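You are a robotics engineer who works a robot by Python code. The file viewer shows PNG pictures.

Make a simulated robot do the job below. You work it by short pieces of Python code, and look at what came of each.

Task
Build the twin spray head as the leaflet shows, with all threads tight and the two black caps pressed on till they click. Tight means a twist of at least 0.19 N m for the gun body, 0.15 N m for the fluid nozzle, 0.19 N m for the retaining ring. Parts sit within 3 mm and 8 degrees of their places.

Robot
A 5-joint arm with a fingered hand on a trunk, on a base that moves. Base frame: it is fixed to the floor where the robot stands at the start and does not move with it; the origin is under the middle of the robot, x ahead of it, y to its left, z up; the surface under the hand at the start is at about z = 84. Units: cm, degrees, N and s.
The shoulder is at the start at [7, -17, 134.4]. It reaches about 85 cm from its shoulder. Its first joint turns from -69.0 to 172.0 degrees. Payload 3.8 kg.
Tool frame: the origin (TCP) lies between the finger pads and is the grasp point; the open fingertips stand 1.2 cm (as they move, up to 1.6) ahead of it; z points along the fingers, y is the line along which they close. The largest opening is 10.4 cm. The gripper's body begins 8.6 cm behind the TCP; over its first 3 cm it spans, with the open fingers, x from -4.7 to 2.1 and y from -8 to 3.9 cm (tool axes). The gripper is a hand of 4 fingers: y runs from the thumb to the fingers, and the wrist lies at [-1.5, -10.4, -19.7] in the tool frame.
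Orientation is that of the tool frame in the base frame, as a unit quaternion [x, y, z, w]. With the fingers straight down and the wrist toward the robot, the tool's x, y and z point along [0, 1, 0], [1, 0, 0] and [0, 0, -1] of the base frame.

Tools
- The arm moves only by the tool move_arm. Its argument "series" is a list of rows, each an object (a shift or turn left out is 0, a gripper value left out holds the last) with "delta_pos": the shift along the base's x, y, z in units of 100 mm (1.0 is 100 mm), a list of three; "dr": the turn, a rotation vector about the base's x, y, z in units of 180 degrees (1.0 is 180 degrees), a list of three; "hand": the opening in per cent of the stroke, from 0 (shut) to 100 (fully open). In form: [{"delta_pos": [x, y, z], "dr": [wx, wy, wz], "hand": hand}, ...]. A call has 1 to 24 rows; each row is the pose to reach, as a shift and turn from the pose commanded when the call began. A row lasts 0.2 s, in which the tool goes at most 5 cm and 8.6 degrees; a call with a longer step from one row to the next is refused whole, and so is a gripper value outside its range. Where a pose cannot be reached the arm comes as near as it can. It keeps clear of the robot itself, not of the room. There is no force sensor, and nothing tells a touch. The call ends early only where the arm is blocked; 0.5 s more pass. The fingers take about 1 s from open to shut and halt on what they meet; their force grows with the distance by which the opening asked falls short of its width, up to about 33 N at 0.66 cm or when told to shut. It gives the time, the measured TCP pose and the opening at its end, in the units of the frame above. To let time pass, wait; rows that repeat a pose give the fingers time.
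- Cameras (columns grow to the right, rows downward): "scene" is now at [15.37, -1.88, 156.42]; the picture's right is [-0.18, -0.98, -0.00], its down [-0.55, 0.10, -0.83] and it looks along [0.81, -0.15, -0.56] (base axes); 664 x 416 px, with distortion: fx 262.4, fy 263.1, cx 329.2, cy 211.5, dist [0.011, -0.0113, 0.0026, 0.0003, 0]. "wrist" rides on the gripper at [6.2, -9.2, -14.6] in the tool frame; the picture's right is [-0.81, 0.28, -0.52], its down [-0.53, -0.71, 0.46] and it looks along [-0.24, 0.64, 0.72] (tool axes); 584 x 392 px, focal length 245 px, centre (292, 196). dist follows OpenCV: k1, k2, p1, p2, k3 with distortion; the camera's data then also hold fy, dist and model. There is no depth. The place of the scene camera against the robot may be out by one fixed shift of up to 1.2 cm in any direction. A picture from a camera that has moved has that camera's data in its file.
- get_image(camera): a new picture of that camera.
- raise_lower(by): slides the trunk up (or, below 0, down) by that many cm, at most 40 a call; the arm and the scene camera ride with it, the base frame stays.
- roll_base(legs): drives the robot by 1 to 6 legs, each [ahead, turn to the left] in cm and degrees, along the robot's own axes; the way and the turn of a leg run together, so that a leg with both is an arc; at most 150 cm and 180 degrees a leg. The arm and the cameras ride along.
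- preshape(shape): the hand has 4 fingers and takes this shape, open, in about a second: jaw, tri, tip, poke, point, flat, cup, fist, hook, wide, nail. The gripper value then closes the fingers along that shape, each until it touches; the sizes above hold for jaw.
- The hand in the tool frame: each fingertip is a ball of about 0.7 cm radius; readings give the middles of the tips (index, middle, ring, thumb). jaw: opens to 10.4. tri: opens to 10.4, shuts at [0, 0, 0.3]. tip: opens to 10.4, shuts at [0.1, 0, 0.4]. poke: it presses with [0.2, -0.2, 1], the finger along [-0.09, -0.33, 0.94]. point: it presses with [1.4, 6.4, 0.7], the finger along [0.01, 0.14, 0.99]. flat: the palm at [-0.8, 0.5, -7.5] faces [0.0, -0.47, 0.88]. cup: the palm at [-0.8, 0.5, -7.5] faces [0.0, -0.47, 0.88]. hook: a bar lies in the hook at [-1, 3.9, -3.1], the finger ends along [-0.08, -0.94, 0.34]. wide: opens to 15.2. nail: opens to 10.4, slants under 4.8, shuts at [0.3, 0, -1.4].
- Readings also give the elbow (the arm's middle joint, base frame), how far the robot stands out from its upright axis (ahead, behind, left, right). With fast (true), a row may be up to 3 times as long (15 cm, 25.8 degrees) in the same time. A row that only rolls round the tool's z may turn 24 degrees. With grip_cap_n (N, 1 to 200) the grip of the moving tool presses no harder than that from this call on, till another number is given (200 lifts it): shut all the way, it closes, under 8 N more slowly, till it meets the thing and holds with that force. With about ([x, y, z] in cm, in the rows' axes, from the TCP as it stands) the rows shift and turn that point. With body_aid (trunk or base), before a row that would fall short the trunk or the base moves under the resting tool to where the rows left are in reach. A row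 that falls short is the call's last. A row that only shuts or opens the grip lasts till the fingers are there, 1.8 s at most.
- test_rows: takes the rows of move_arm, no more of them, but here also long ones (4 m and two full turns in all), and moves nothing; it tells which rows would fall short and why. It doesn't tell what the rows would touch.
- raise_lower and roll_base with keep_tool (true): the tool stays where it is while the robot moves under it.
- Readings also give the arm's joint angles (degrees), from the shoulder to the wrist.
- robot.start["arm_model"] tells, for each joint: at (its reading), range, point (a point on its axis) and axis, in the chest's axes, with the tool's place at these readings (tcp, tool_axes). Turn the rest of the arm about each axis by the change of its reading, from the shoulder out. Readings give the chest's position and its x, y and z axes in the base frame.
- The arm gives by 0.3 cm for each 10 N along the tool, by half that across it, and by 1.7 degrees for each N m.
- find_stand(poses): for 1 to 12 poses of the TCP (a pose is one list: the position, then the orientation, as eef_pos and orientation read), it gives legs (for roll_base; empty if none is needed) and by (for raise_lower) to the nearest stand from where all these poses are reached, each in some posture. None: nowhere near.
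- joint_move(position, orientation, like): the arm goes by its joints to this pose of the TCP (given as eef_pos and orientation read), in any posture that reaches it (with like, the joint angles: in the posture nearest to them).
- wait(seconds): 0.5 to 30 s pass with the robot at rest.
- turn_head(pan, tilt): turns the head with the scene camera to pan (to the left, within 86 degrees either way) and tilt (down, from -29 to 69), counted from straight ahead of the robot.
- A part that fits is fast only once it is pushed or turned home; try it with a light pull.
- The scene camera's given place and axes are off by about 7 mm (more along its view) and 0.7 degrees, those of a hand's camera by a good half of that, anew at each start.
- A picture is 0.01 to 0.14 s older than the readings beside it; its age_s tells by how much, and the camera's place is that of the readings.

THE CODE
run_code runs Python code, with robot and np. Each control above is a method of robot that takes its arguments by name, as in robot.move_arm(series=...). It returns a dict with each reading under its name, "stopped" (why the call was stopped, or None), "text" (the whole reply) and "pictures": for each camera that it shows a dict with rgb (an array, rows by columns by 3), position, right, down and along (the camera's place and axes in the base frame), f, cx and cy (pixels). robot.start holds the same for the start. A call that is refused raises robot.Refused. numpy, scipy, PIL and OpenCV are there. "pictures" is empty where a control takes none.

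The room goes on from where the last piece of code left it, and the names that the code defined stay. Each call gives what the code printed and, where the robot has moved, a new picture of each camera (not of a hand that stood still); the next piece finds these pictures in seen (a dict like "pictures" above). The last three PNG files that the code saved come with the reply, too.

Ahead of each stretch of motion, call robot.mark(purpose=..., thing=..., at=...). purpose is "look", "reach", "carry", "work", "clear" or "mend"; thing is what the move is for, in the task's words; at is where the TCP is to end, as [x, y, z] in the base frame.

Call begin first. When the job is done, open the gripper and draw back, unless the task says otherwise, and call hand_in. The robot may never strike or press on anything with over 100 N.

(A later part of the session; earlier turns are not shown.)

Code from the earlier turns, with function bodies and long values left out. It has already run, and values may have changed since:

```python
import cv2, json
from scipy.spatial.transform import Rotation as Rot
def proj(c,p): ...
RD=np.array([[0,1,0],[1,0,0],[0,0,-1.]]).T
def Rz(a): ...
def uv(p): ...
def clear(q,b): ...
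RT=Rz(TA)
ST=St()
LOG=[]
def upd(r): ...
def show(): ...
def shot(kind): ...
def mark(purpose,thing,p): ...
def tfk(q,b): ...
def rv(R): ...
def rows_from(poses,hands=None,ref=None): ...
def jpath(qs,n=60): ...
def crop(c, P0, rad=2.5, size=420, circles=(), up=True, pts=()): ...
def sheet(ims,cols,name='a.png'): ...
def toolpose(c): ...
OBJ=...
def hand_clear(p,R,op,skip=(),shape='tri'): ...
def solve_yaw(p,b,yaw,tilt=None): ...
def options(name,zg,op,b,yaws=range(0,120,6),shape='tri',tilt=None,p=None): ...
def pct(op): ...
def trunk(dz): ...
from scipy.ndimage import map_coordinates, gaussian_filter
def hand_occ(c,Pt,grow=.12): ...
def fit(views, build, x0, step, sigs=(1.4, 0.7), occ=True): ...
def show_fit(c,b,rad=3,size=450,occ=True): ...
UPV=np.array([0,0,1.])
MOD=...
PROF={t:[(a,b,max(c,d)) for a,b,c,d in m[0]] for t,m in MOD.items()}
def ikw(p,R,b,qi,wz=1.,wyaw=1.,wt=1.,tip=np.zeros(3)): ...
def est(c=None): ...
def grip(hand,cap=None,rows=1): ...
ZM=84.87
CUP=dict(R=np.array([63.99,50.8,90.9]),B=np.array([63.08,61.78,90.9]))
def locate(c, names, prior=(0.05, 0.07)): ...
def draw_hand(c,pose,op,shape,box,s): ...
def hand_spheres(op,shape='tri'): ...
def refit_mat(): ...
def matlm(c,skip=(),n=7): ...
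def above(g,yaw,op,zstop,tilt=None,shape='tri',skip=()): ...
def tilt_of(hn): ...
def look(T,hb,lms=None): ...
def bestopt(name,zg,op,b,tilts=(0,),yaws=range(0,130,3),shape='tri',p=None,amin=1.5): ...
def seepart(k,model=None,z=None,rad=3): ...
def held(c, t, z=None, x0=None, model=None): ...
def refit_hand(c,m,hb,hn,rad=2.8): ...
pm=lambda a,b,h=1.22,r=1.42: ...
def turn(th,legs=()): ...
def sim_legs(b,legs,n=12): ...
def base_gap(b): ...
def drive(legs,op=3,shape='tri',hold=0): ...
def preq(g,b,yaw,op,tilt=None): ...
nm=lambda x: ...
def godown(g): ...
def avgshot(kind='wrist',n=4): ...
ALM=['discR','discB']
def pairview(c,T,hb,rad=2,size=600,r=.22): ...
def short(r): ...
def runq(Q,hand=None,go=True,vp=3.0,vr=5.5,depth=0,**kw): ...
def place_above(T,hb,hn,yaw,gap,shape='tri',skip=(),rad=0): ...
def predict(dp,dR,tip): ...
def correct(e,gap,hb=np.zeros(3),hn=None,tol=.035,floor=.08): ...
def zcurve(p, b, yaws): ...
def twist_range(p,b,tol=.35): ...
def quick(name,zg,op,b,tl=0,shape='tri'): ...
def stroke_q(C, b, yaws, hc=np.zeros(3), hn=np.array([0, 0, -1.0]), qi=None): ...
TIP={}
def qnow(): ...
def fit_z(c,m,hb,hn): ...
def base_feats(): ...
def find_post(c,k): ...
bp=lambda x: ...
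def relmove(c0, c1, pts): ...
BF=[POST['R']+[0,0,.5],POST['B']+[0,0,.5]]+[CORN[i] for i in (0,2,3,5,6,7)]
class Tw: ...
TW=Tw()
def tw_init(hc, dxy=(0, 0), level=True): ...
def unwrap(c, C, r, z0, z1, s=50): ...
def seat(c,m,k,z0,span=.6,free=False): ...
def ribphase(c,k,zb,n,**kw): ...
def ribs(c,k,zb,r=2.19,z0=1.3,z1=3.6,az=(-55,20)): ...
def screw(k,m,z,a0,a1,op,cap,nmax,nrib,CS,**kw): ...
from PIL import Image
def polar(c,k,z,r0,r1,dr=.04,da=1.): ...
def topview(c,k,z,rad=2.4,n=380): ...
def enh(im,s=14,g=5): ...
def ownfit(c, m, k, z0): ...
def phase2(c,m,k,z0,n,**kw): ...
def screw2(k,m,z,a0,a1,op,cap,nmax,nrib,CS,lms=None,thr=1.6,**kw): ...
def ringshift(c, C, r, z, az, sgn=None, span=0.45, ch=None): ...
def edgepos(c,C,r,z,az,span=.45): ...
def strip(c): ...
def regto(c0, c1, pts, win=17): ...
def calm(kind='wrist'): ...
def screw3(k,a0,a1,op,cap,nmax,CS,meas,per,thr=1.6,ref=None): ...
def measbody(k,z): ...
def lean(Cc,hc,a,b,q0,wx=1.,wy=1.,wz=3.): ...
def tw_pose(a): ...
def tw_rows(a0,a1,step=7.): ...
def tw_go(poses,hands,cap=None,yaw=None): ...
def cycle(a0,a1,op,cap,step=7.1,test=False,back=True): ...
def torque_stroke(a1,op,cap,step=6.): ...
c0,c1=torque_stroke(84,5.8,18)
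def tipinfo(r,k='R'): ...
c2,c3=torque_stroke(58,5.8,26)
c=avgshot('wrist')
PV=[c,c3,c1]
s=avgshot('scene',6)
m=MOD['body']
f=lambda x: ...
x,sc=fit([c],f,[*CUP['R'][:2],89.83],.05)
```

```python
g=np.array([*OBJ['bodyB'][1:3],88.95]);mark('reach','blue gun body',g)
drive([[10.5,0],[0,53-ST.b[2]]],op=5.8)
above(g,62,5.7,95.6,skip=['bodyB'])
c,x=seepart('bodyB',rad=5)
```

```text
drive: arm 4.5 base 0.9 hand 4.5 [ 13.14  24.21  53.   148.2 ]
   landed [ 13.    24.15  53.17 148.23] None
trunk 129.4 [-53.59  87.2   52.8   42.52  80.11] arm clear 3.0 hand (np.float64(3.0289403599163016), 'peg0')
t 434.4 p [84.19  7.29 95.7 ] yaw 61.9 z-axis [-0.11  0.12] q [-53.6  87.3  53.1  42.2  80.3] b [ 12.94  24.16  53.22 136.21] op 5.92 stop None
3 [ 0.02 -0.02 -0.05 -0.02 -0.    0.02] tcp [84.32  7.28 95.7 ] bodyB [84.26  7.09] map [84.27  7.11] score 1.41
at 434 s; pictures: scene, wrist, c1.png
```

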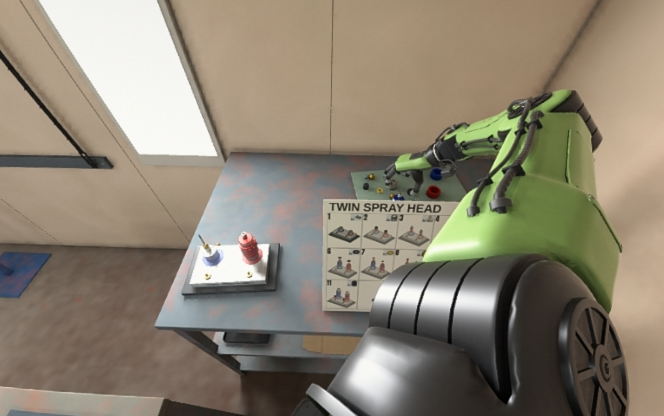

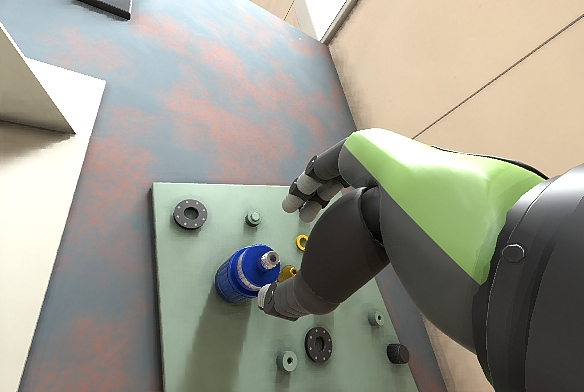

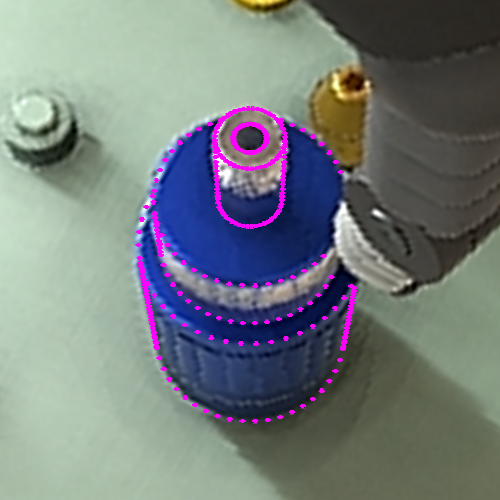

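```python
MV=[c]
R=ST.Re;g=np.r_[x,88.6]-R@np.array([0,.07,0]);godown(g)
grip(0,10);c=shot('wrist');locate(c,matlm(c,['bodyB']));est(c)
hb,hn,xx,s=held(c,'body',x0=x);print(ST.op,hb,hn,xx,s)
sheet([show_fit(c,(*MOD['body'],np.r_[xx,ZM],UPV),5,500)],1,'c1.png')
```

```text
t 436.4 p [84.14  7.01 88.67] yaw 61.9 z-axis [-0.11  0.12] q [-53.6  87.   52.6  42.6  80. ] b [ 12.94  24.1   53.22 129.02] op 5.92 stop None
3.65 [-0.03  0.03  3.62] [ 0.  0. -1.] [84.2   7.01] 1.2706857718480022
at 438 s; pictures: scene, wrist, c1.png
```

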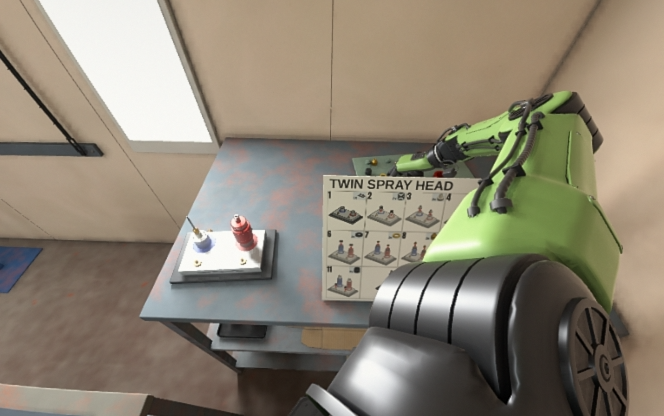

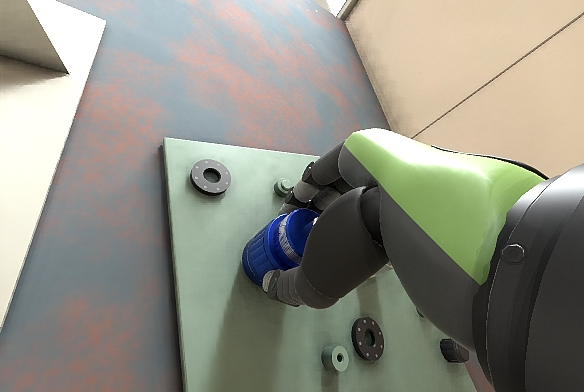

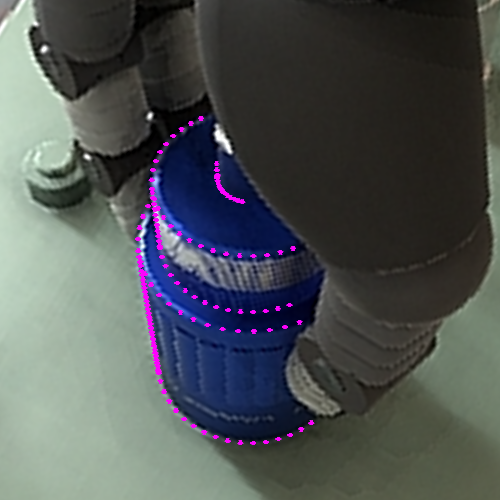

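```python
OBJ.pop('bodyB');mark('carry','blue gun body',np.r_[CUP['B'][:2],90.43+hb[2]])
trunk(148.4-ST.b[3])
drive([[0,91-ST.b[2]]],op=3.7,hold=2.5)
pB=np.r_[CUP['B'][:2],94.0];print(twist_range(pB,ST.b,.225));print(np.c_[np.arange(44,116,6),zcurve(pB,ST.b,np.arange(44,116,6))].T.round(2))
c=shot('wrist');x,ims=refit_hand(c,MOD['body'],hb,hn,5);sheet(ims,2,'c1.png')
```

```text
drive: arm 12.4 base 0.9 hand 14.5 [ 13.16  24.18  91.   148.52]
   landed [ 13.15  24.19  90.95 148.53] None
(np.float64(42.0), np.float64(56.0), np.float64(98.0), np.float64(138.4367162028082))
[[ 44.    50.    56.    62.    68.    74.    80.    86.    92.    98.   104.   110.  ]
 [   nan    nan 138.41 138.22 138.33 138.51 138.63 138.64 138.51 138.25 137.86 137.36]]
in hand: was [-0.03  0.03  0.    0.  ] free [-0.11  0.04  0.03 -0.01] 1.72 no tilt [-0.05  0.04] 1.48
at 443 s; pictures: scene, wrist, c1.png
```

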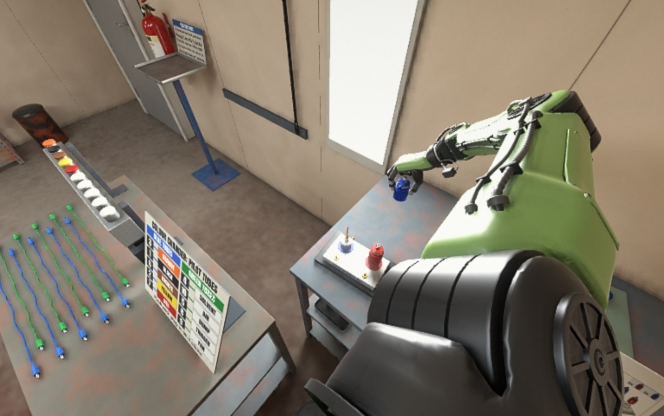

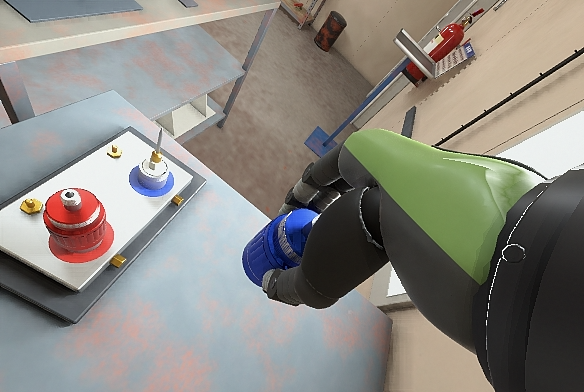

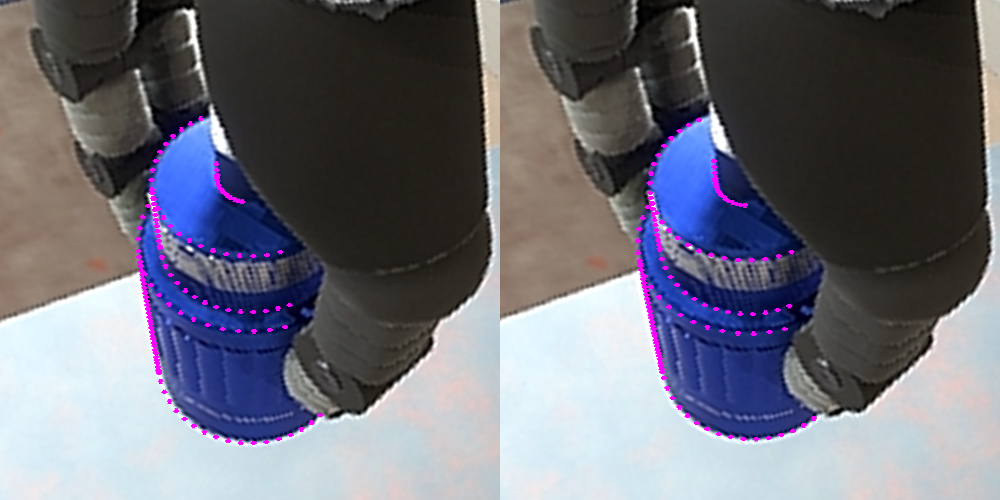

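```python
hb=np.array([x[0],x[1],hb[2]]);hn=np.array([x[2],x[3],-1.]);hn/=np.linalg.norm(hn)
print(locate(c,ALM));PV.append(c)
def lat(c,k,z0,z1,w=.7):
    # sideways offset of a thin dark or bright rod from the cup's axis
    o=uv(c['position']);C=CUP[k][:2];d=(C-o[:2])/np.linalg.norm(C-o[:2]);l=np.array([-d[1],d[0]]);s=np.arange(-w,w,.01);S,Z_=np.meshgrid(s,np.arange(z0,z1,.03))
    Pt=np.stack([C[0]+l[0]*S,C[1]+l[1]*S,Z_],-1).reshape(-1,3);m=proj(c,Pt@RT.T).astype(np.float32);g=cv2.remap(c['rgb'].astype(np.float32),m[:,0].reshape(S.shape),m[:,1].reshape(S.shape),cv2.INTER_CUBIC).mean((0,2))
    dg=np.abs(np.gradient(gaussian_filter(g,3)));k2=36;sc=np.sqrt(dg[:-k2]*dg[k2:]);i=sc.argmax();return l.round(2),round(s[i]+.18,3)
for v in (PV[0],PV[1],PV[2],c): print(lat(v,'B',94.6,95.6),lat(v,'B',96.,97.),lat(v,'B',97.,98.))
sheet([crop(v,np.r_[CUP['B'][:2],96],3.5,500,pts=[np.r_[CUP['B'][:2],z] for z in (94,96,98.86)]) for v in (PV[0],c)]+[crop(c,np.r_[CUP['R'][:2],98.2],1.5,500)],3,'a.png')
```

```text
(['discR', 'discB'], array([ 0.03, -0.  , -0.02, -0.01, -0.04,  0.  ]), array([ 0.13,  0.01, -0.13,  0.03]))
(array([-0.87,  0.49]), np.float64(-0.01)) (array([-0.87,  0.49]), np.float64(-0.01)) (array([-0.87,  0.49]), np.float64(-0.01))
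(array([-0.87,  0.49]), np.float64(0.01)) (array([-0.87,  0.49]), np.float64(-0.01)) (array([-0.87,  0.49]), np.float64(-0.01))
(array([-0.96,  0.28]), np.float64(-0.02)) (array([-0.96,  0.28]), np.float64(0.04)) (array([-0.96,  0.28]), np.float64(0.03))
(array([-0.81, -0.58]), np.float64(-0.27)) (array([-0.81, -0.58]), np.float64(0.02)) (array([-0.81, -0.58]), np.float64(0.03))
at 443 s; pictures: a.png
```

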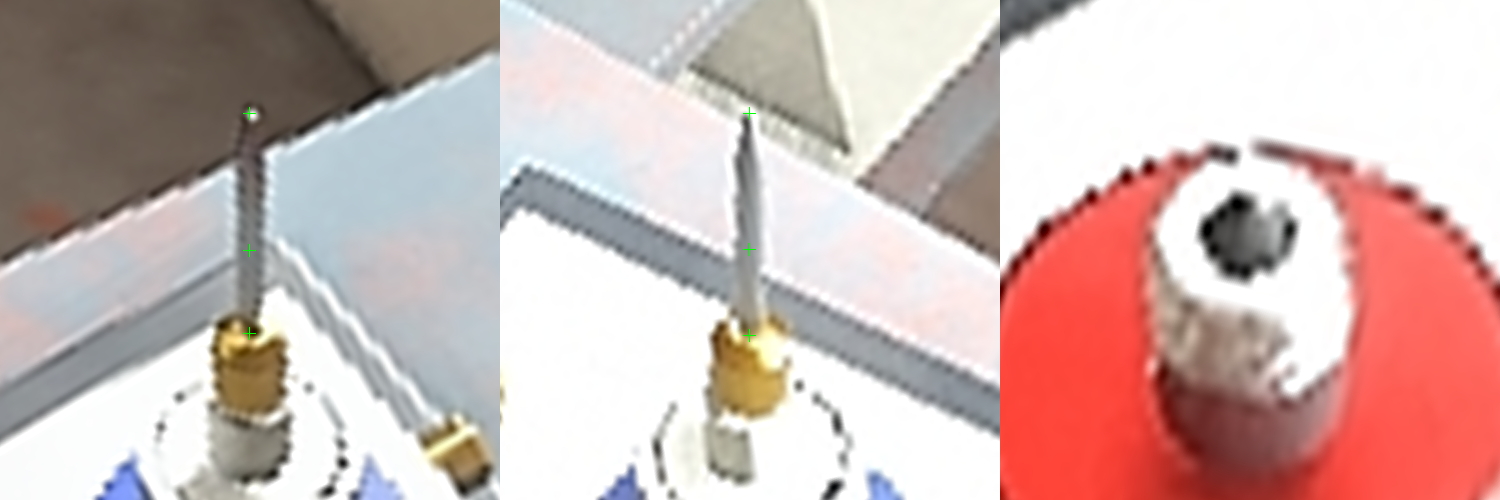

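```python
T=np.r_[CUP['B'][:2],98.86]
place_above(T,hb,hn,98,1.0,rad=2.2)
c,e=look(T,hb);print('tilt',np.degrees((ST.Re@hn)[:2]).round(2))
x,ims=refit_hand(c,MOD['body'],hb,hn,5);sheet(ims,2,'c1.png')
```

```text
trunk 146.5 [-53.77  92.66  90.02   5.44  87.91] arm clear 18.0
t 446.5 p [ 62.92  61.96 103.63] yaw 98.0 z-axis [-1.65 -0.92] q [-53.7  92.9  90.    5.6  88.2] b [ 12.98  24.12  90.93 147.73] op 3.52 stop None
['discR', 'discB'] [ 0.04  0.01 -0.01  0.   -0.03  0.03] res 0.17 err [-0.07  0.09  1.26]
tilt [0.15 0.09]
in hand: was [-0.11  0.04  0.03 -0.01] free [-0.15  0.05  0.03 -0.01] 1.54 no tilt [-0.14  0.05] 1.54
at 446 s; pictures: scene, wrist, c1.png
```

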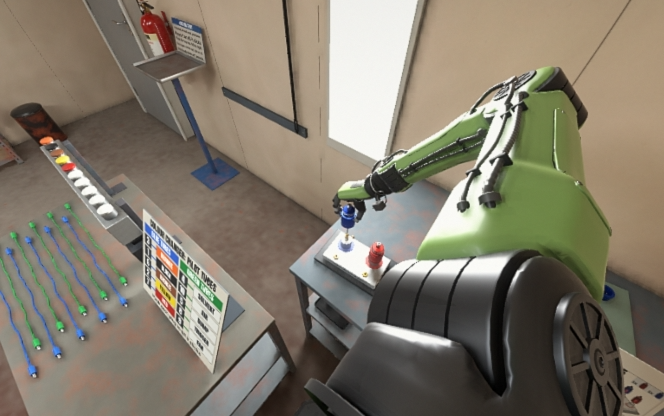

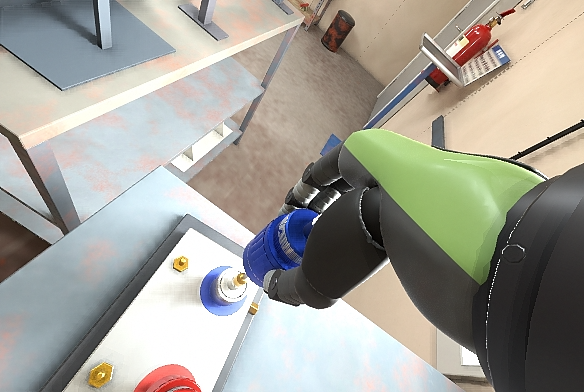

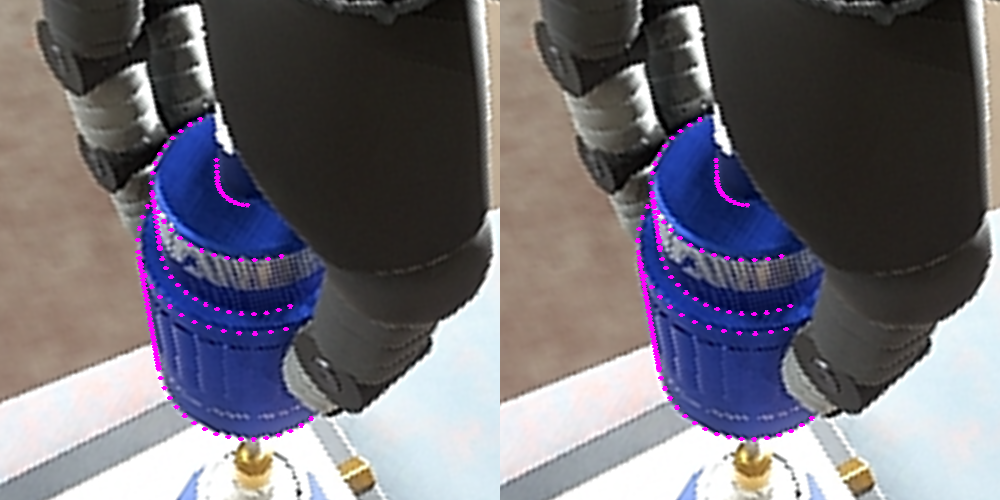

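```python
hb[:2]=(hb[:2]+x[:2])/2;e=ST.pe+ST.Re@hb-T
correct(e,-.7,hb,hn,floor=-5)
c,e=look(T,hb);print('tilt',np.degrees((ST.Re@hn)[:2]).round(2),ST.p+ST.R@hb-T)
x,ims=refit_hand(c,MOD['body'],hb,hn,5);sheet(ims,2,'c1.png')
```

```text
['discR', 'discB'] [ 0.15 -0.09  0.03 -0.06 -0.07  0.02] res 0.15 err [-0.02 -0.02 -0.69]
tilt [0.06 0.13] [-0.1  -0.05 -0.76]
in hand: was [-0.13  0.05  0.03 -0.01] free [-0.12  0.04  0.01 -0.01] 1.54 no tilt [-0.17  0.05] 1.46
at 448 s; pictures: scene, wrist, c1.png
```

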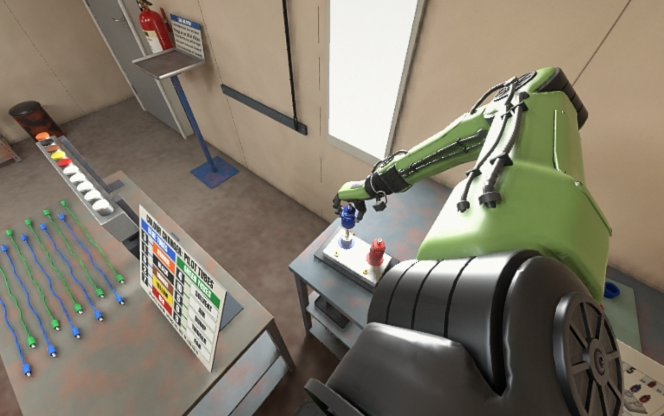

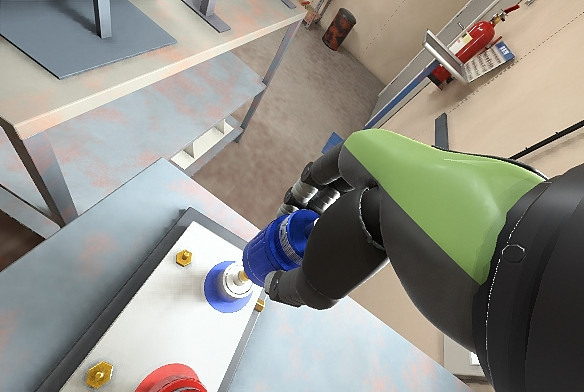

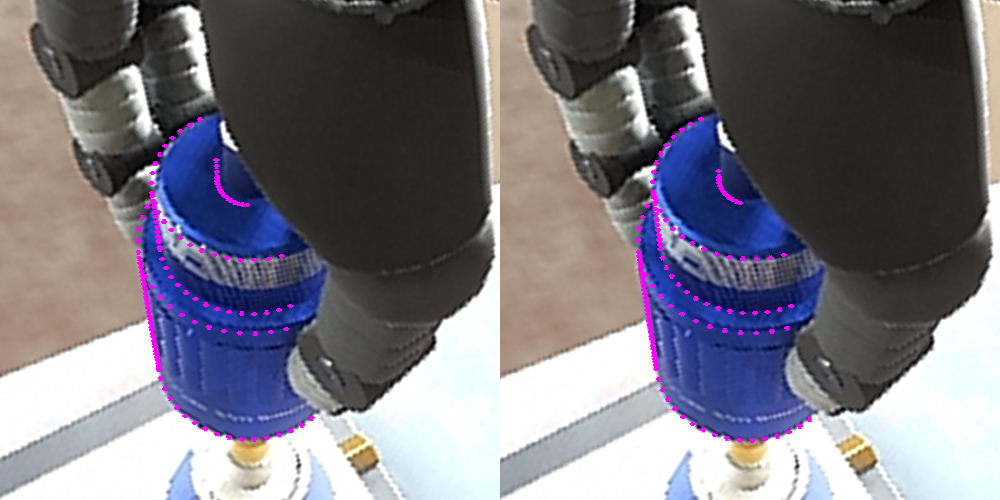

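```python
T=CUP['B'].copy();zb=(ST.pe+ST.Re@hb)[2]
trunk(91.35-zb)
c,e=look(T,hb);print('tilt',np.degrees((ST.Re@hn)[:2]).round(2),ST.p+ST.R@hb-T,ST.op,fit_z(c,MOD['body'],hb,hn))
x,ims=refit_hand(c,MOD['body'],hb,hn,5);sheet(ims,2,'c1.png');cA=c
```

```text
['discR', 'discB'] [ 0.08  0.08 -0.03  0.02 -0.03  0.04] res 0.15 err [-0.05 -0.02  0.4 ]
tilt [0.17 0.11] [-0.14 -0.03  0.35] 3.6 (array([-0.04,  0.02]), np.float64(1.35))
in hand: was [-0.13  0.05  0.03 -0.01] free [-0.17  0.05  0.03 -0.02] 1.38 no tilt [-0.15  0.02] 1.36
at 450 s; pictures: scene, wrist, c1.png
```

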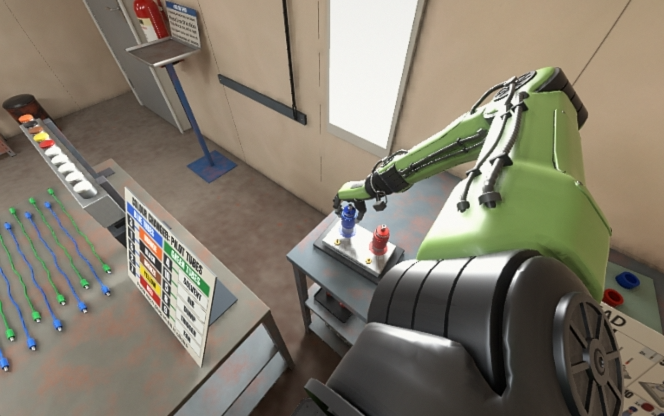

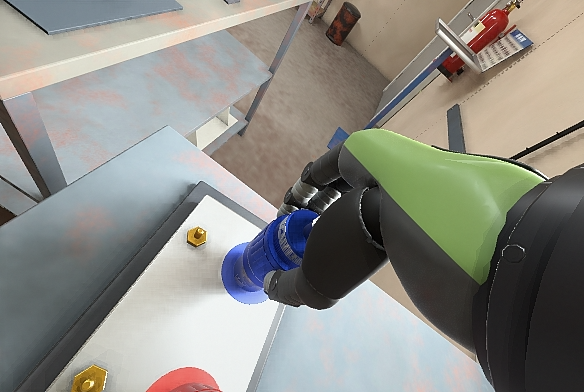

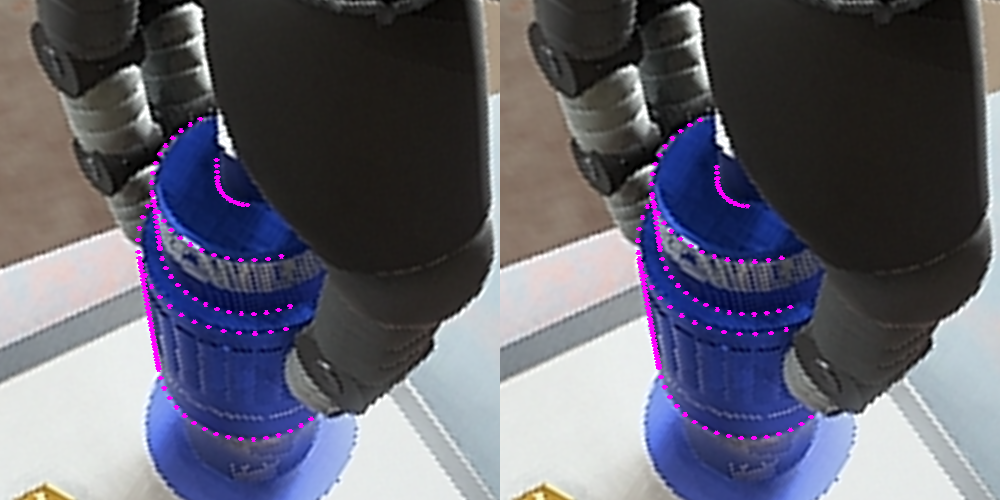

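```python
trunk(-1.05)
c,e=look(T,hb);print('tilt',np.degrees((ST.Re@hn)[:2]).round(2),ST.p+ST.R@hb-T,ST.op,fit_z(c,MOD['body'],hb,hn),'seat',seat(c,MOD['body'],'B',90.4),relmove(cA,c,BF))
x,ims=refit_hand(c,MOD['body'],hb,hn,5);sheet(ims,2,'c1.png')
```

```text
['discB'] [-0.06  0.02 -0.01  0.01  0.03  0.02] res 0.06 err [-0.08  0.02 -0.44]
tilt [0.09 0.06] [-0.08  0.07 -0.49] 3.7 (array([-0.07, -0.01]), np.float64(1.23)) seat (np.float64(90.445), np.float64(1.25)) (array([-0.05,  0.07, -0.86]), np.float64(0.23193451542994126))
in hand: was [-0.13  0.05  0.03 -0.01] free [-0.24  0.09  0.04 -0.03] 1.33 no tilt [-0.19  0.02] 1.23
at 450 s; pictures: scene, wrist, c1.png
```

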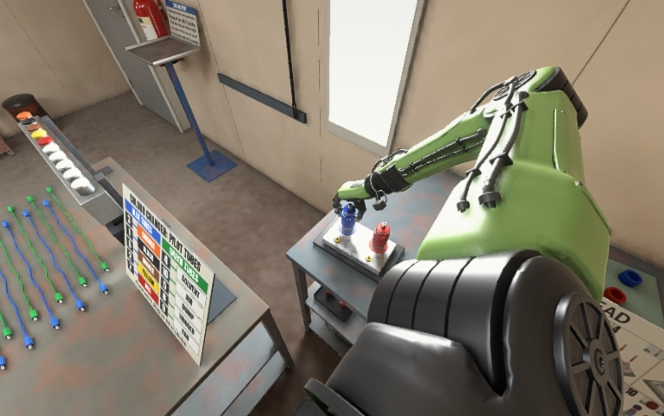

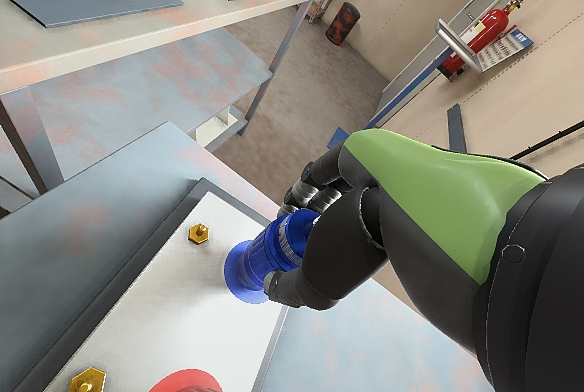

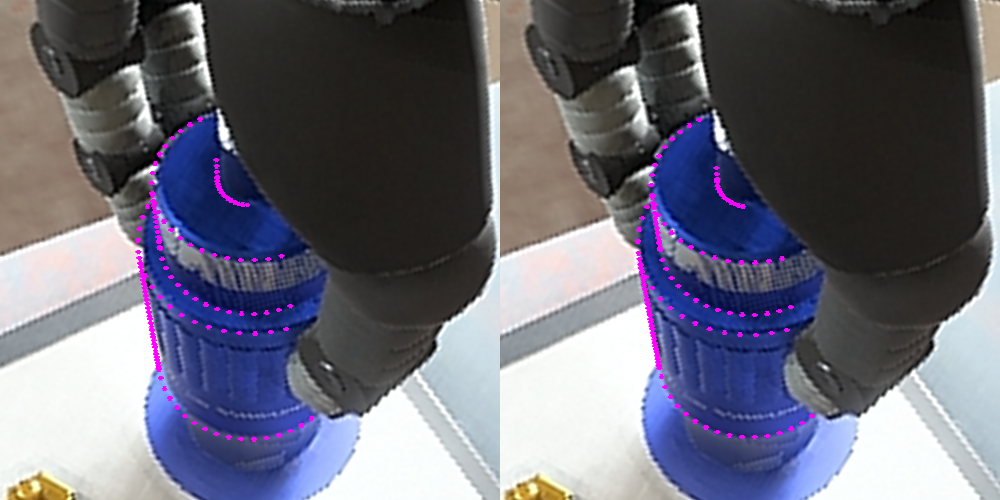

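```python
def first_stroke(a1,hn,a0,op,cap,go=True):
    # keeps the held part upright all the way, then opens and swings back
    n=int(np.ceil(abs(TW.yaw-a1)/7));tl=Rot.from_rotvec(np.radians([*tilt_of(hn),0])).as_matrix();F=[];q=TW.q
    for a in np.linspace(TW.yaw,a1,n+1)[1:]:
        q=ikw(TW.C,Rz(a)@RD@tl,TW.b,q,wz=0,tip=TW.hc);F.append(tfk(q,TW.b))
    print('dz on the way',np.round([(p+R@TW.hc-TW.C)[2] for p,R in F],2),q.round())
    F+=[F[-1]];Bk=[F[-1]]+tw_rows(a1,a0,7.1)
    if not go: return robot.test_rows(series=rows_from(F+Bk,[0]*len(F)+[pct(op)]*len(Bk),TW.cur))['text'].split('\n')[0]
    return tw_go(F+Bk,[0]*len(F)+[pct(op)]*len(Bk),cap,a0)
tw_init(np.array([-.05,.04,.4]));print(TW.C,TW.yaw,TW.b)
print(first_stroke(58,hn,111,5.6,10,go=False))
out=[]
for a in range(111,40,-6):
    q,t,dz=lean(TW.C,TW.hc,a,TW.b,TW.q,2,1,13);out.append((a,*t,dz,q[0],hand_clear(*tfk(q,TW.b),5.6,['cupB'])[0]))
print(np.array(out).T.round(1))
```

```text
[63.04 61.85 93.62] 97.99191306845681 [ 12.97  24.03  90.92 137.91]
dz on the way [-0.35 -0.54 -0.59 -0.51 -0.4  -0.44] [-61. 102. 103. -31. 131.]
every row is in reach
[[111.  105.   99.   93.   87.   81.   75.   69.   63.   57.   51.   45. ]
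 [ -0.1  -0.1   0.1   0.4   0.9   0.1  -0.4  -0.6  -0.7  -1.   -1.5  -1.9]
 [ -3.9  -1.5   0.8   2.8   3.9  -4.4  -3.5  -1.9  -0.6   0.4   2.2   5. ]
 [  0.2   0.1  -0.   -0.2  -0.4  -0.4  -0.2  -0.1  -0.1  -0.1  -0.1  -0.1]
 [-53.2 -53.2 -53.2 -53.4 -53.7 -54.4 -55.2 -56.4 -58.4 -61.  -63.1 -64.5]
 [  4.2   4.1   4.    4.    4.    4.2   4.5   4.7   5.    5.3   5.6   6. ]]
at 450 s; pictures: scene, wrist
```

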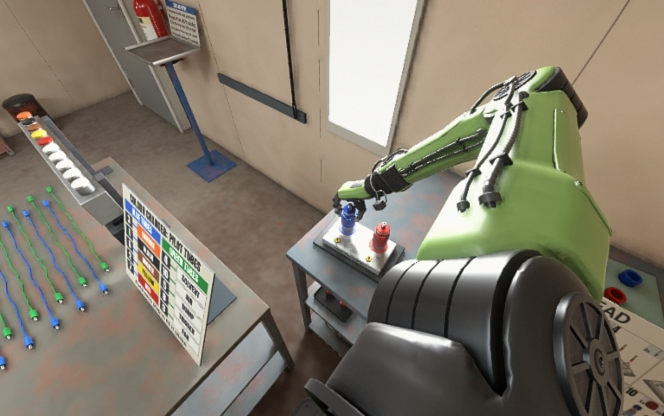

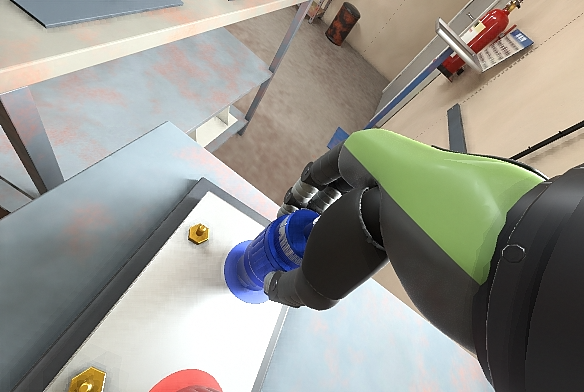

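```python
mark('work','blue gun body',ST.p)
TW.C=TW.C+[.04,-.04,-.3]
assert first_stroke(58,hn,111,5.6,10)
c=shot('wrist');print(locate(c,['discB']),ST.p);CB=[c];print(measbody('B',90.6)(c),seat(c,MOD['body'],'B',90.4))
BF2=[p for p in BF]
u0=np.atleast_2d(proj(c,np.array(BF)@RT.T));print(u0.round().tolist(),hand_occ(c,np.array(BF),1.))
sheet([crop(c,np.r_[CUP['B'][:2],92.0],4.2,400)],1,'a.png')
```

```text
dz on the way [-0.07 -0.27 -0.32 -0.24 -0.13 -0.16] [-61. 102. 103. -31. 130.]
(['discB'], array([ 0.11,  0.04,  0.04,  0.03, -0.05, -0.01]), array([ 0.1 , -0.01])) [62.96 61.59 93.79]
(np.float64(0.2), np.float64(0.025), np.float64(90.57952304621739)) (np.float64(90.431), np.float64(1.38))
[[65.0, 326.0], [206.0, 213.0], [223.0, 178.0], [106.0, 553.0], [219.0, 166.0], [78.0, 623.0], [-91.0, 396.0], [-188.0, 426.0]] [False False False False False False False False]
at 455 s; pictures: scene, wrist, a.png
```

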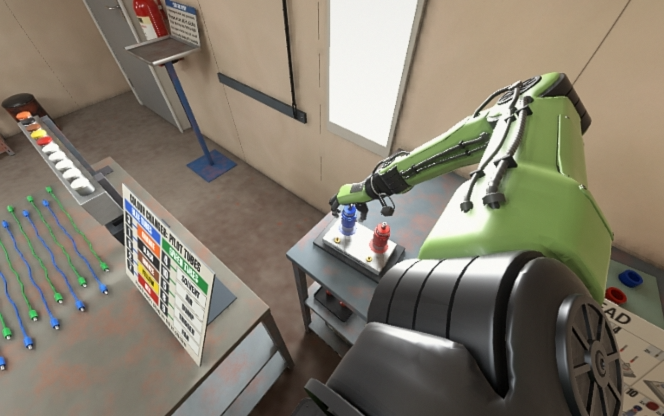

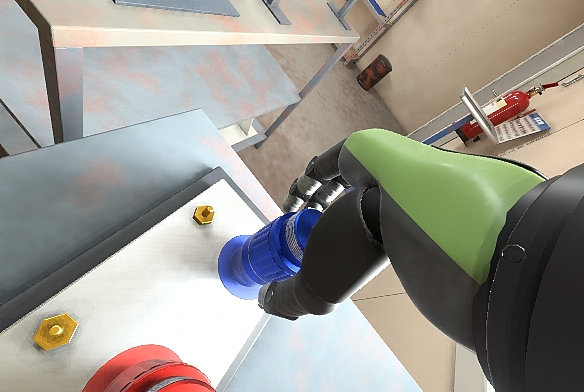

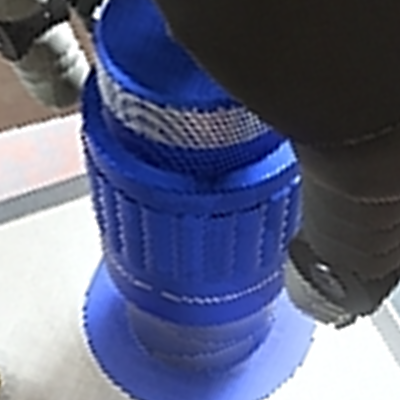

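```python
def bp(c,px,z):
    d=c['right']*(px[0]-c['cx'])/c['f']+c['down']*(px[1]-c['cy'])/c['f']+c['along'];return uv(c['position']+d*(z-c['position'][2])/d[2])
BF=list(BF)+[bp(c,(200,110),84.),bp(c,(233,245),87.52),bp(c,(240,297),87.52)]
print(np.array(BF[-3:]).round(1))
screw3('B',111,44,5.6,11,6,CB,measbody('B',90.5),15)
sheet([crop(c,np.r_[CUP['B'][:2],92.0],4.2,400) for c in CB[-6:]],3,'a.png')
```

```text
[[45.4 71.8 84. ]
 [60.8 61.8 87.5]
 [64.5 59.4 87.5]]
1 461.5 turn mod 15: 5.3 [0.023, 90.489] [ 0.05 -0.05 -0.    0.16  0.16  0.04] 2.63
2 469.1 turn mod 15: 6.0 [0.021, 90.516] [ 0.09  0.05 -0.01  0.02 -0.03  0.32] 0.16
3 475.8 turn mod 15: 7.1 [0.021, 90.495] [-0.07  0.14  0.04 -0.05 -0.14 -0.38] 2.39
4 482.6 turn mod 15: 4.1 [0.022, 90.436] [ 0.01  0.08  0.02 -0.06 -0.14 -0.03] 6.88
5 489.3 turn mod 15: 6.4 [0.023, 90.423] [ 0.1   0.05 -0.12 -0.02 -0.01  0.15] 0.23
6 496.6 turn mod 15: 7.0 [0.021, 90.405] [-0.03 -0.01  0.    0.04  0.07  0.33] 0.46
at 497 s; pictures: scene, wrist, a.png
```

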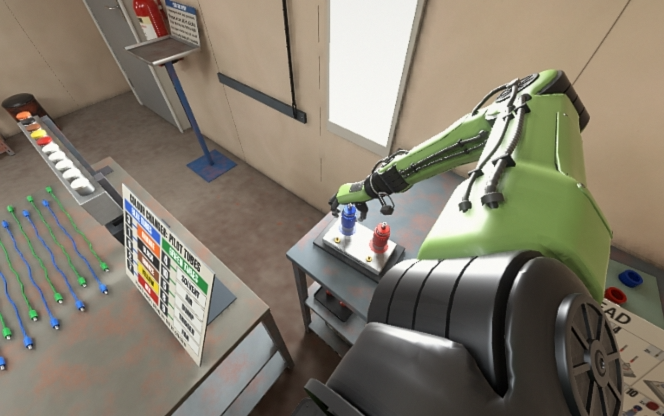

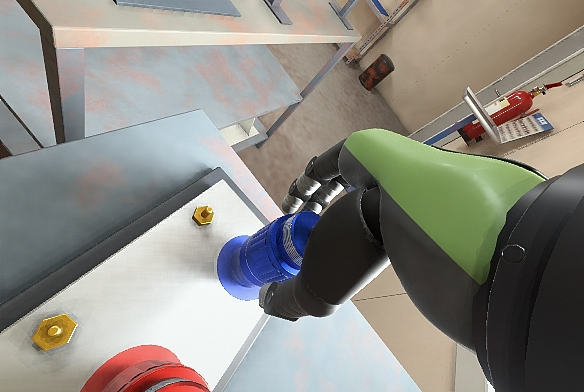

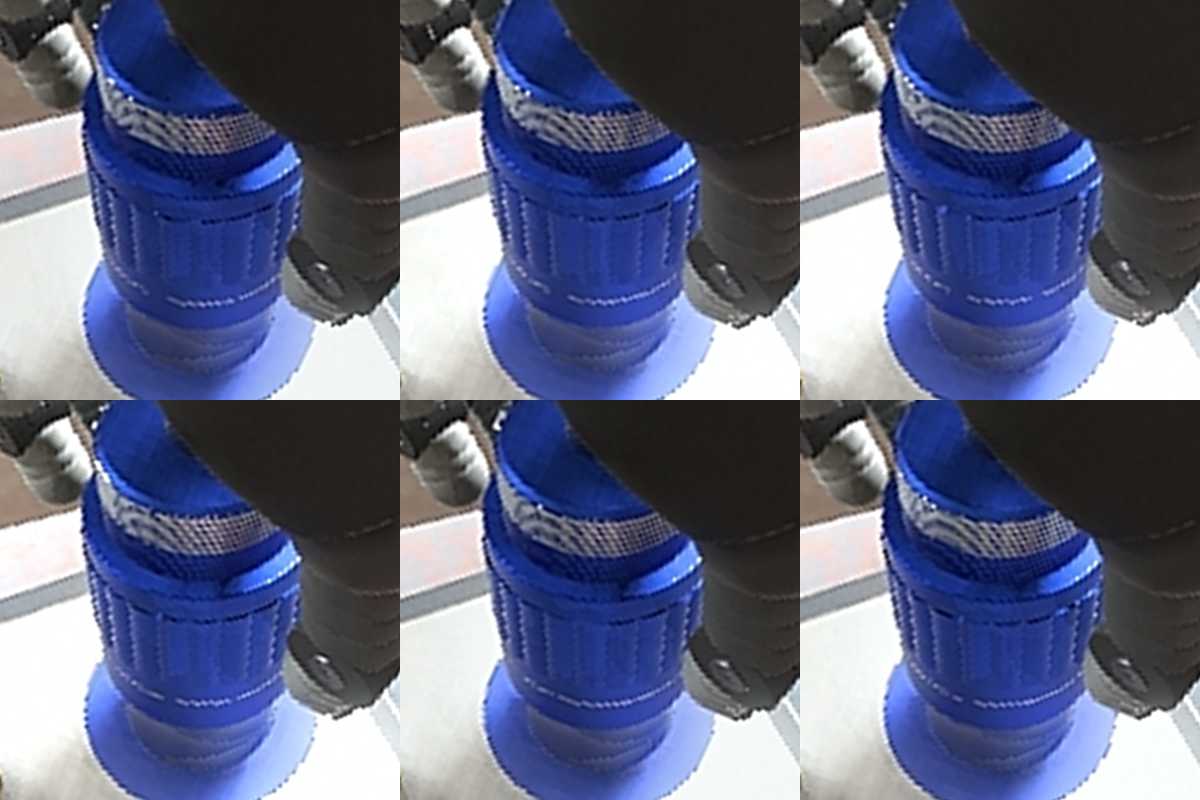

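```python
BF=BF[:-2]
screw3('B',111,44,5.6,11,7,CB,measbody('B',90.3),15)
screw3('B',111,44,5.6,11,7,CB,measbody('B',90.1),15)
sheet([crop(c,np.r_[CUP['B'][:2],92.0],4.2,400) for c in CB[-3:]],3,'a.png')
```

```text
7 503.2 turn mod 15: 4.8 [0.02, 90.371] [-0.04  0.14  0.07 -0.01 -0.04 -0.11] 4.08
8 509.9 turn mod 15: 7.4 [0.024, 90.343] [ 0.01 -0.01  0.   -0.07  0.    0.21] 0.07
9 516.8 turn mod 15: 5.3 [0.019, 90.295] [-0.01  0.05 -0.01 -0.09  0.    0.17] 0.17
10 523.4 turn mod 15: 5.4 [0.023, 90.249] [-0.05  0.06 -0.09 -0.02  0.19 -0.38] 23.67
11 530.0 turn mod 15: 5.3 [0.024, 90.256] [-0.12  0.11  0.   -0.01 -0.01 -0.53] 3.84
12 536.9 turn mod 15: 3.2 [0.021, 90.239] [ 0.06 -0.02 -0.01 -0.05  0.02  0.26] 0.08
13 543.6 turn mod 15: 3.3 [0.022, 90.236] [-0.03  0.04  0.01 -0.09 -0.01  0.08] 0.1
14 550.3 turn mod 15: 7.3 [0.025, 90.171] [ 0.05 -0.07  0.07 -0.05  0.    0.03] 0.16
15 557.0 turn mod 15: 3.7 [0.021, 90.161] [ 0.19 -0.09  0.13 -0.06 -0.05  0.38] 0.12
16 563.6 turn mod 15: -7.5 [0.022, 90.109] [ 0.01  0.05  0.05 -0.01 -0.08 -0.72] 3.17
17 570.7 turn mod 15: 4.6 [0.022, 90.099] [-0.06  0.   -0.05 -0.04 -0.03  0.18] 2.39
18 577.4 turn mod 15: 6.4 [0.02, 90.056] [-0.09  0.04  0.01 -0.03  0.04  0.05] 0.14
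19 584.5 turn mod 15: -7.2 [0.025, 90.057] [ 0.02 -0.09  0.04  0.06  0.08  0.34] 0.18
20 591.1 turn mod 15: 5.0 [0.022, 89.991] [-0.12  0.25 -0.07 -0.04 -0.01 -1.21] 1.98
at 591 s; pictures: scene, wrist, a.png
```

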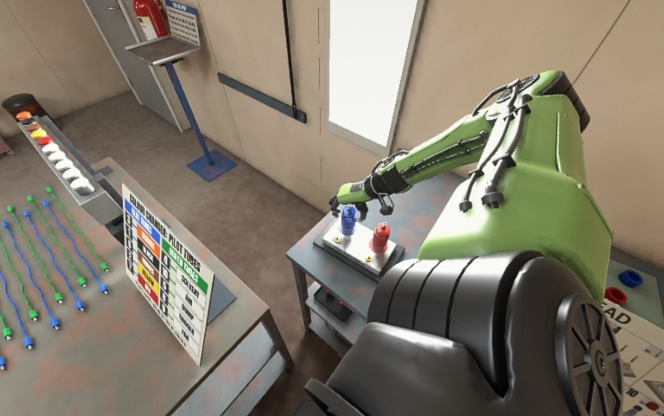

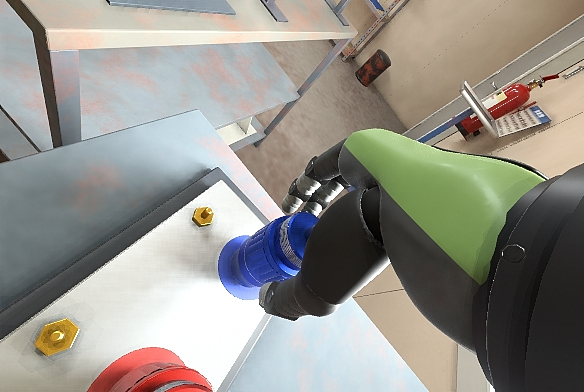

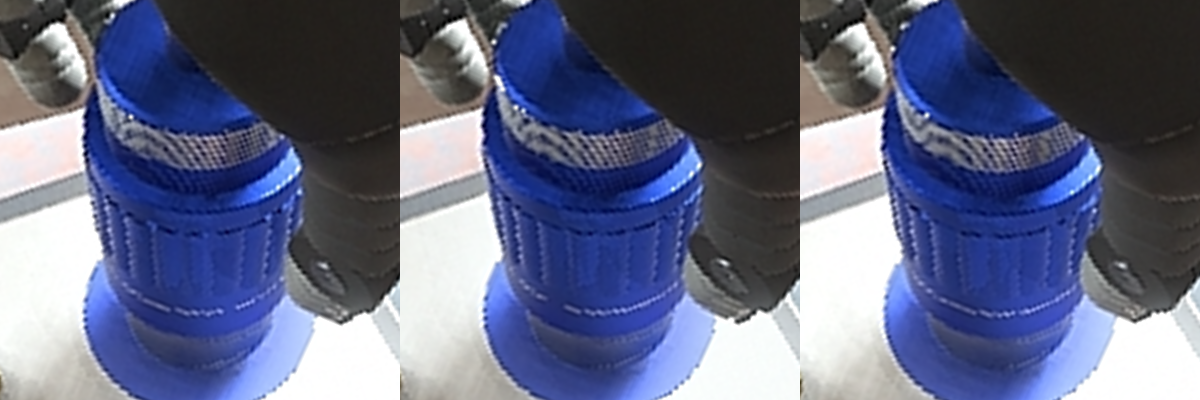

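```python
screw3('B',111,44,5.6,13,1,CB,measbody('B',90.0),15)
c2,c3=torque_stroke(60,5.8,24,7.)
print(LOG[-2]['fingertips'])
print(locate(c3,['discB']),measbody('B',89.95)(c3),measbody('B',89.95)(CB[-1]))
locate(c2,['discB']);print(np.degrees(rv(toolpose(c2)[1]@toolpose(c3)[1].T)).round(2))
sheet([crop(c,np.r_[CUP['B'][:2],92.0],4.2,400) for c in (CB[-1],c2,c3)],3,'a.png')
```

```text
21 597.7 turn mod 15: 2.6 [0.021, 89.966] [-0.02 -0.05 -0.02 -0.1   0.09  0.18] 0.11
held op 3.12 give deg [-0.12 -0.11  1.03] -> Nm 0.60 shift [-0.23  0.19  0.17] dq [ 0.7 -0.7 -0.1  0.7 -1.6]
[[1.02, 2.09, 0.38], [-0.85, 2.45, 0.38], [-2.49, -0.61, -6.61], [-0.76, -2.73, 0.21]]
(['discB'], array([-0.06, -0.02, -0.02, -0.02,  0.04, -0.01]), array([-0.04,  0.06])) (np.float64(8.5), np.float64(0.043), np.float64(89.99199052289129)) (np.float64(4.6), np.float64(0.021), np.float64(89.96638107868517))
[0.19 0.12 0.94]
at 602 s; pictures: scene, wrist, a.png
```

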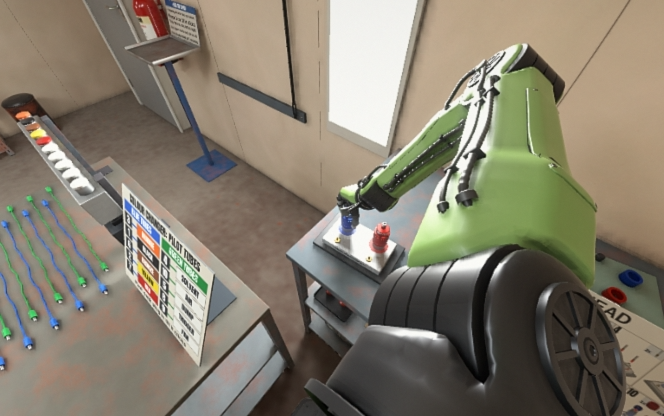

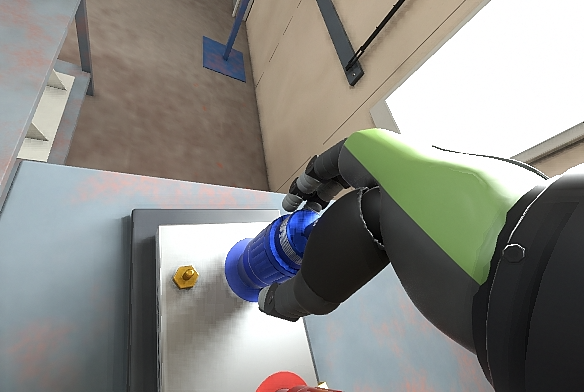

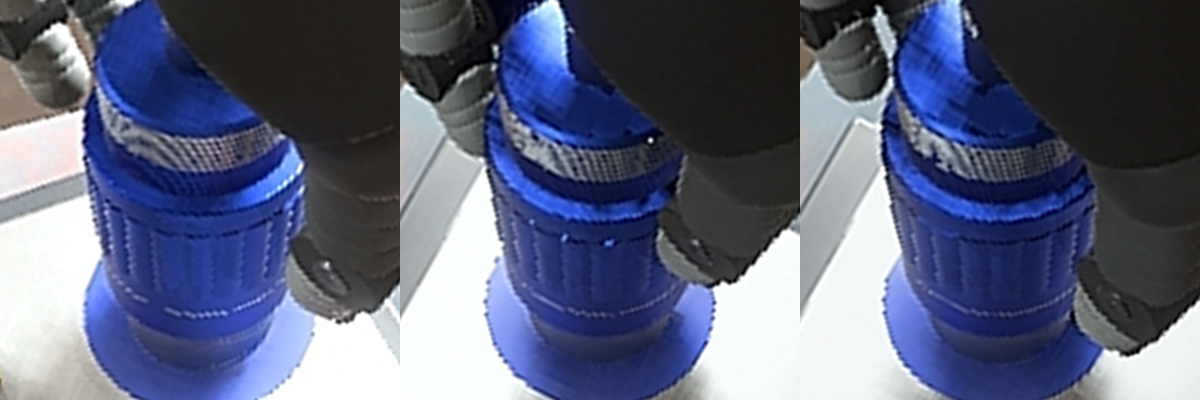

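```python
OBJ['cupB']=('cupBody',*OBJ['cupB'][1:])
mark('clear','blue gun body',ST.p+[0,0,148.3-ST.b[3]])
trunk(148.3-ST.b[3]);show()
c=avgshot('wrist');print(locate(c,ALM));PV.append(c);print(seat(c,MOD['body'],'B',89.83))
sheet([crop(c,np.r_[CUP['B'][:2],98.2],1.5,500),crop(c,np.r_[CUP['B'][:2],94],5,500)],2,'a.png')
for h in (45,50,55): bestopt('diaA',85.9,4.3,(*ST.b[:2],h),shape='jaw')
```

```text
t 604.2 p [ 63.03  62.   104.14] yaw 60.0 z-axis [-0.24 -0.21] q [-60.9 100.9 103.6 -31.7 127.1] b [ 13.16  24.13  90.93 148.48] op 6.01 stop None
(['discR', 'discB'], array([ 0.07, -0.02,  0.04, -0.03, -0.07,  0.03]), array([ 0.33,  0.05, -0.11, -0.08]))
(np.float64(89.782), np.float64(1.34))
diaA [13.16 24.13 45.  ] tilt 0 yaws 87 114 best yaw 96 z 120.2 arm 2.0 hand 4.8 peg1 [-55. 107.  66.  53.  65.]
diaA [13.16 24.13 50.  ] tilt 0 yaws 81 126 best yaw 108 z 121.2 arm 2.5 hand 4.9 peg1 [-60. 104.  58.  64.  55.]
diaA [13.16 24.13 55.  ] tilt 0 yaws 78 117 best yaw 111 z 123.1 arm 2.8 hand 5.0 peg1 [-62.  99.  53.  67.  50.]
at 604 s; pictures: scene, wrist, a.png
```

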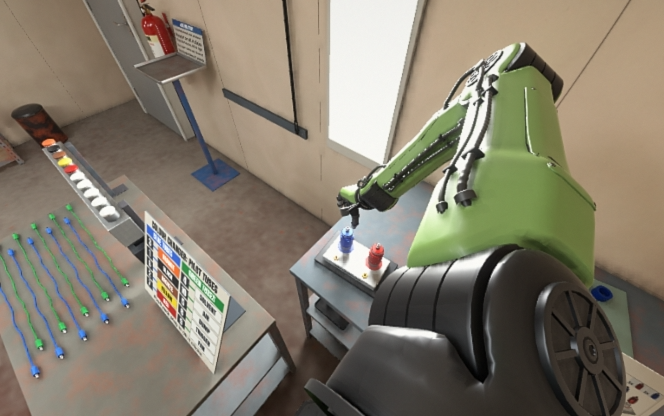

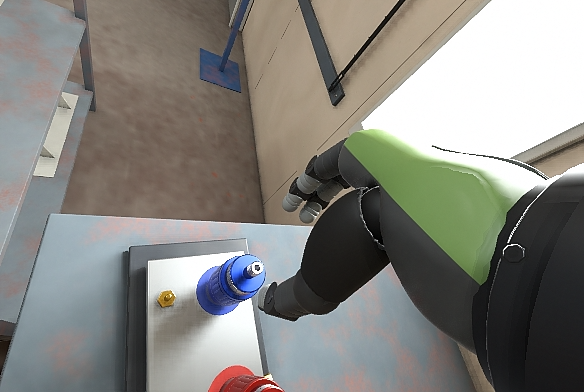

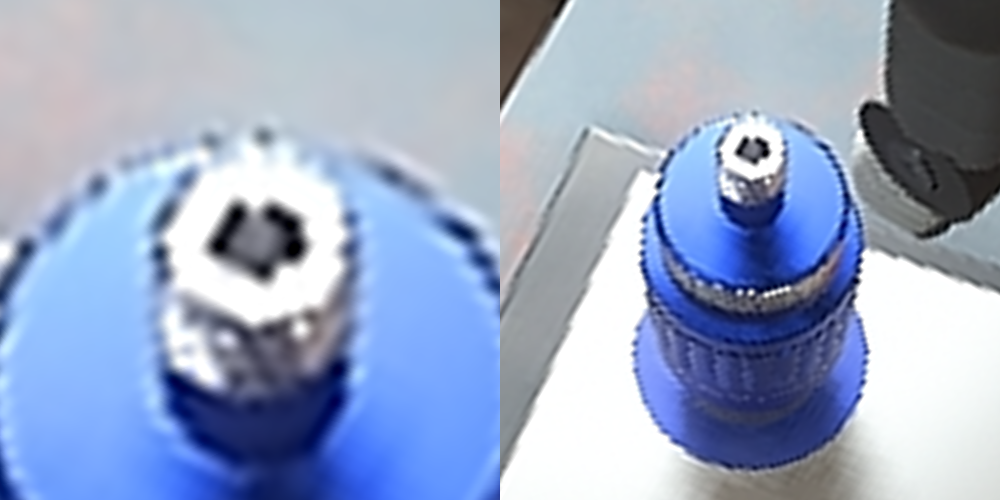

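```python
g=np.array([*OBJ['diaA'][1:3],85.6]);mark('reach','black disc',g)
upd(robot.preshape(shape='nail'));print(ST.op,ST.tips.tolist())
drive([[0,55-ST.b[2]]],op=10,shape='tip')
options('diaA',85.3,4.3,ST.b,range(84,120,6),shape='tip')
```

```text
9.17 [[0.14, 5.8, 0.3], [-0.94, -0.38, -4.24], [-2.53, -0.71, -5.56], [0.01, -6.01, 0.17]]
drive: arm 4.3 base 0.9 hand 4.4 [ 13.12  24.1   55.   148.48]
   landed [ 12.98  24.11  54.98 148.59] None
84 hand 4.2 peg1 [(127.5, [-57, 90, 63, 44, 66], 1.4)]
90 hand 4.3 peg1 [(126.3, [-58, 92, 60, 50, 63], 1.8)]
96 hand 4.3 peg1 [(125.1, [-59, 94, 58, 55, 59], 2.1)]
102 hand 4.4 peg1 [(123.9, [-60, 96, 56, 60, 56], 2.1)]
108 hand 4.5 peg1 [(122.8, [-61, 98, 54, 65, 52], 2.2)]
114 hand 4.6 peg1 [(121.7, [-63, 100, 52, 70, 48], 1.9)]
at 608 s; pictures: scene, wrist
```

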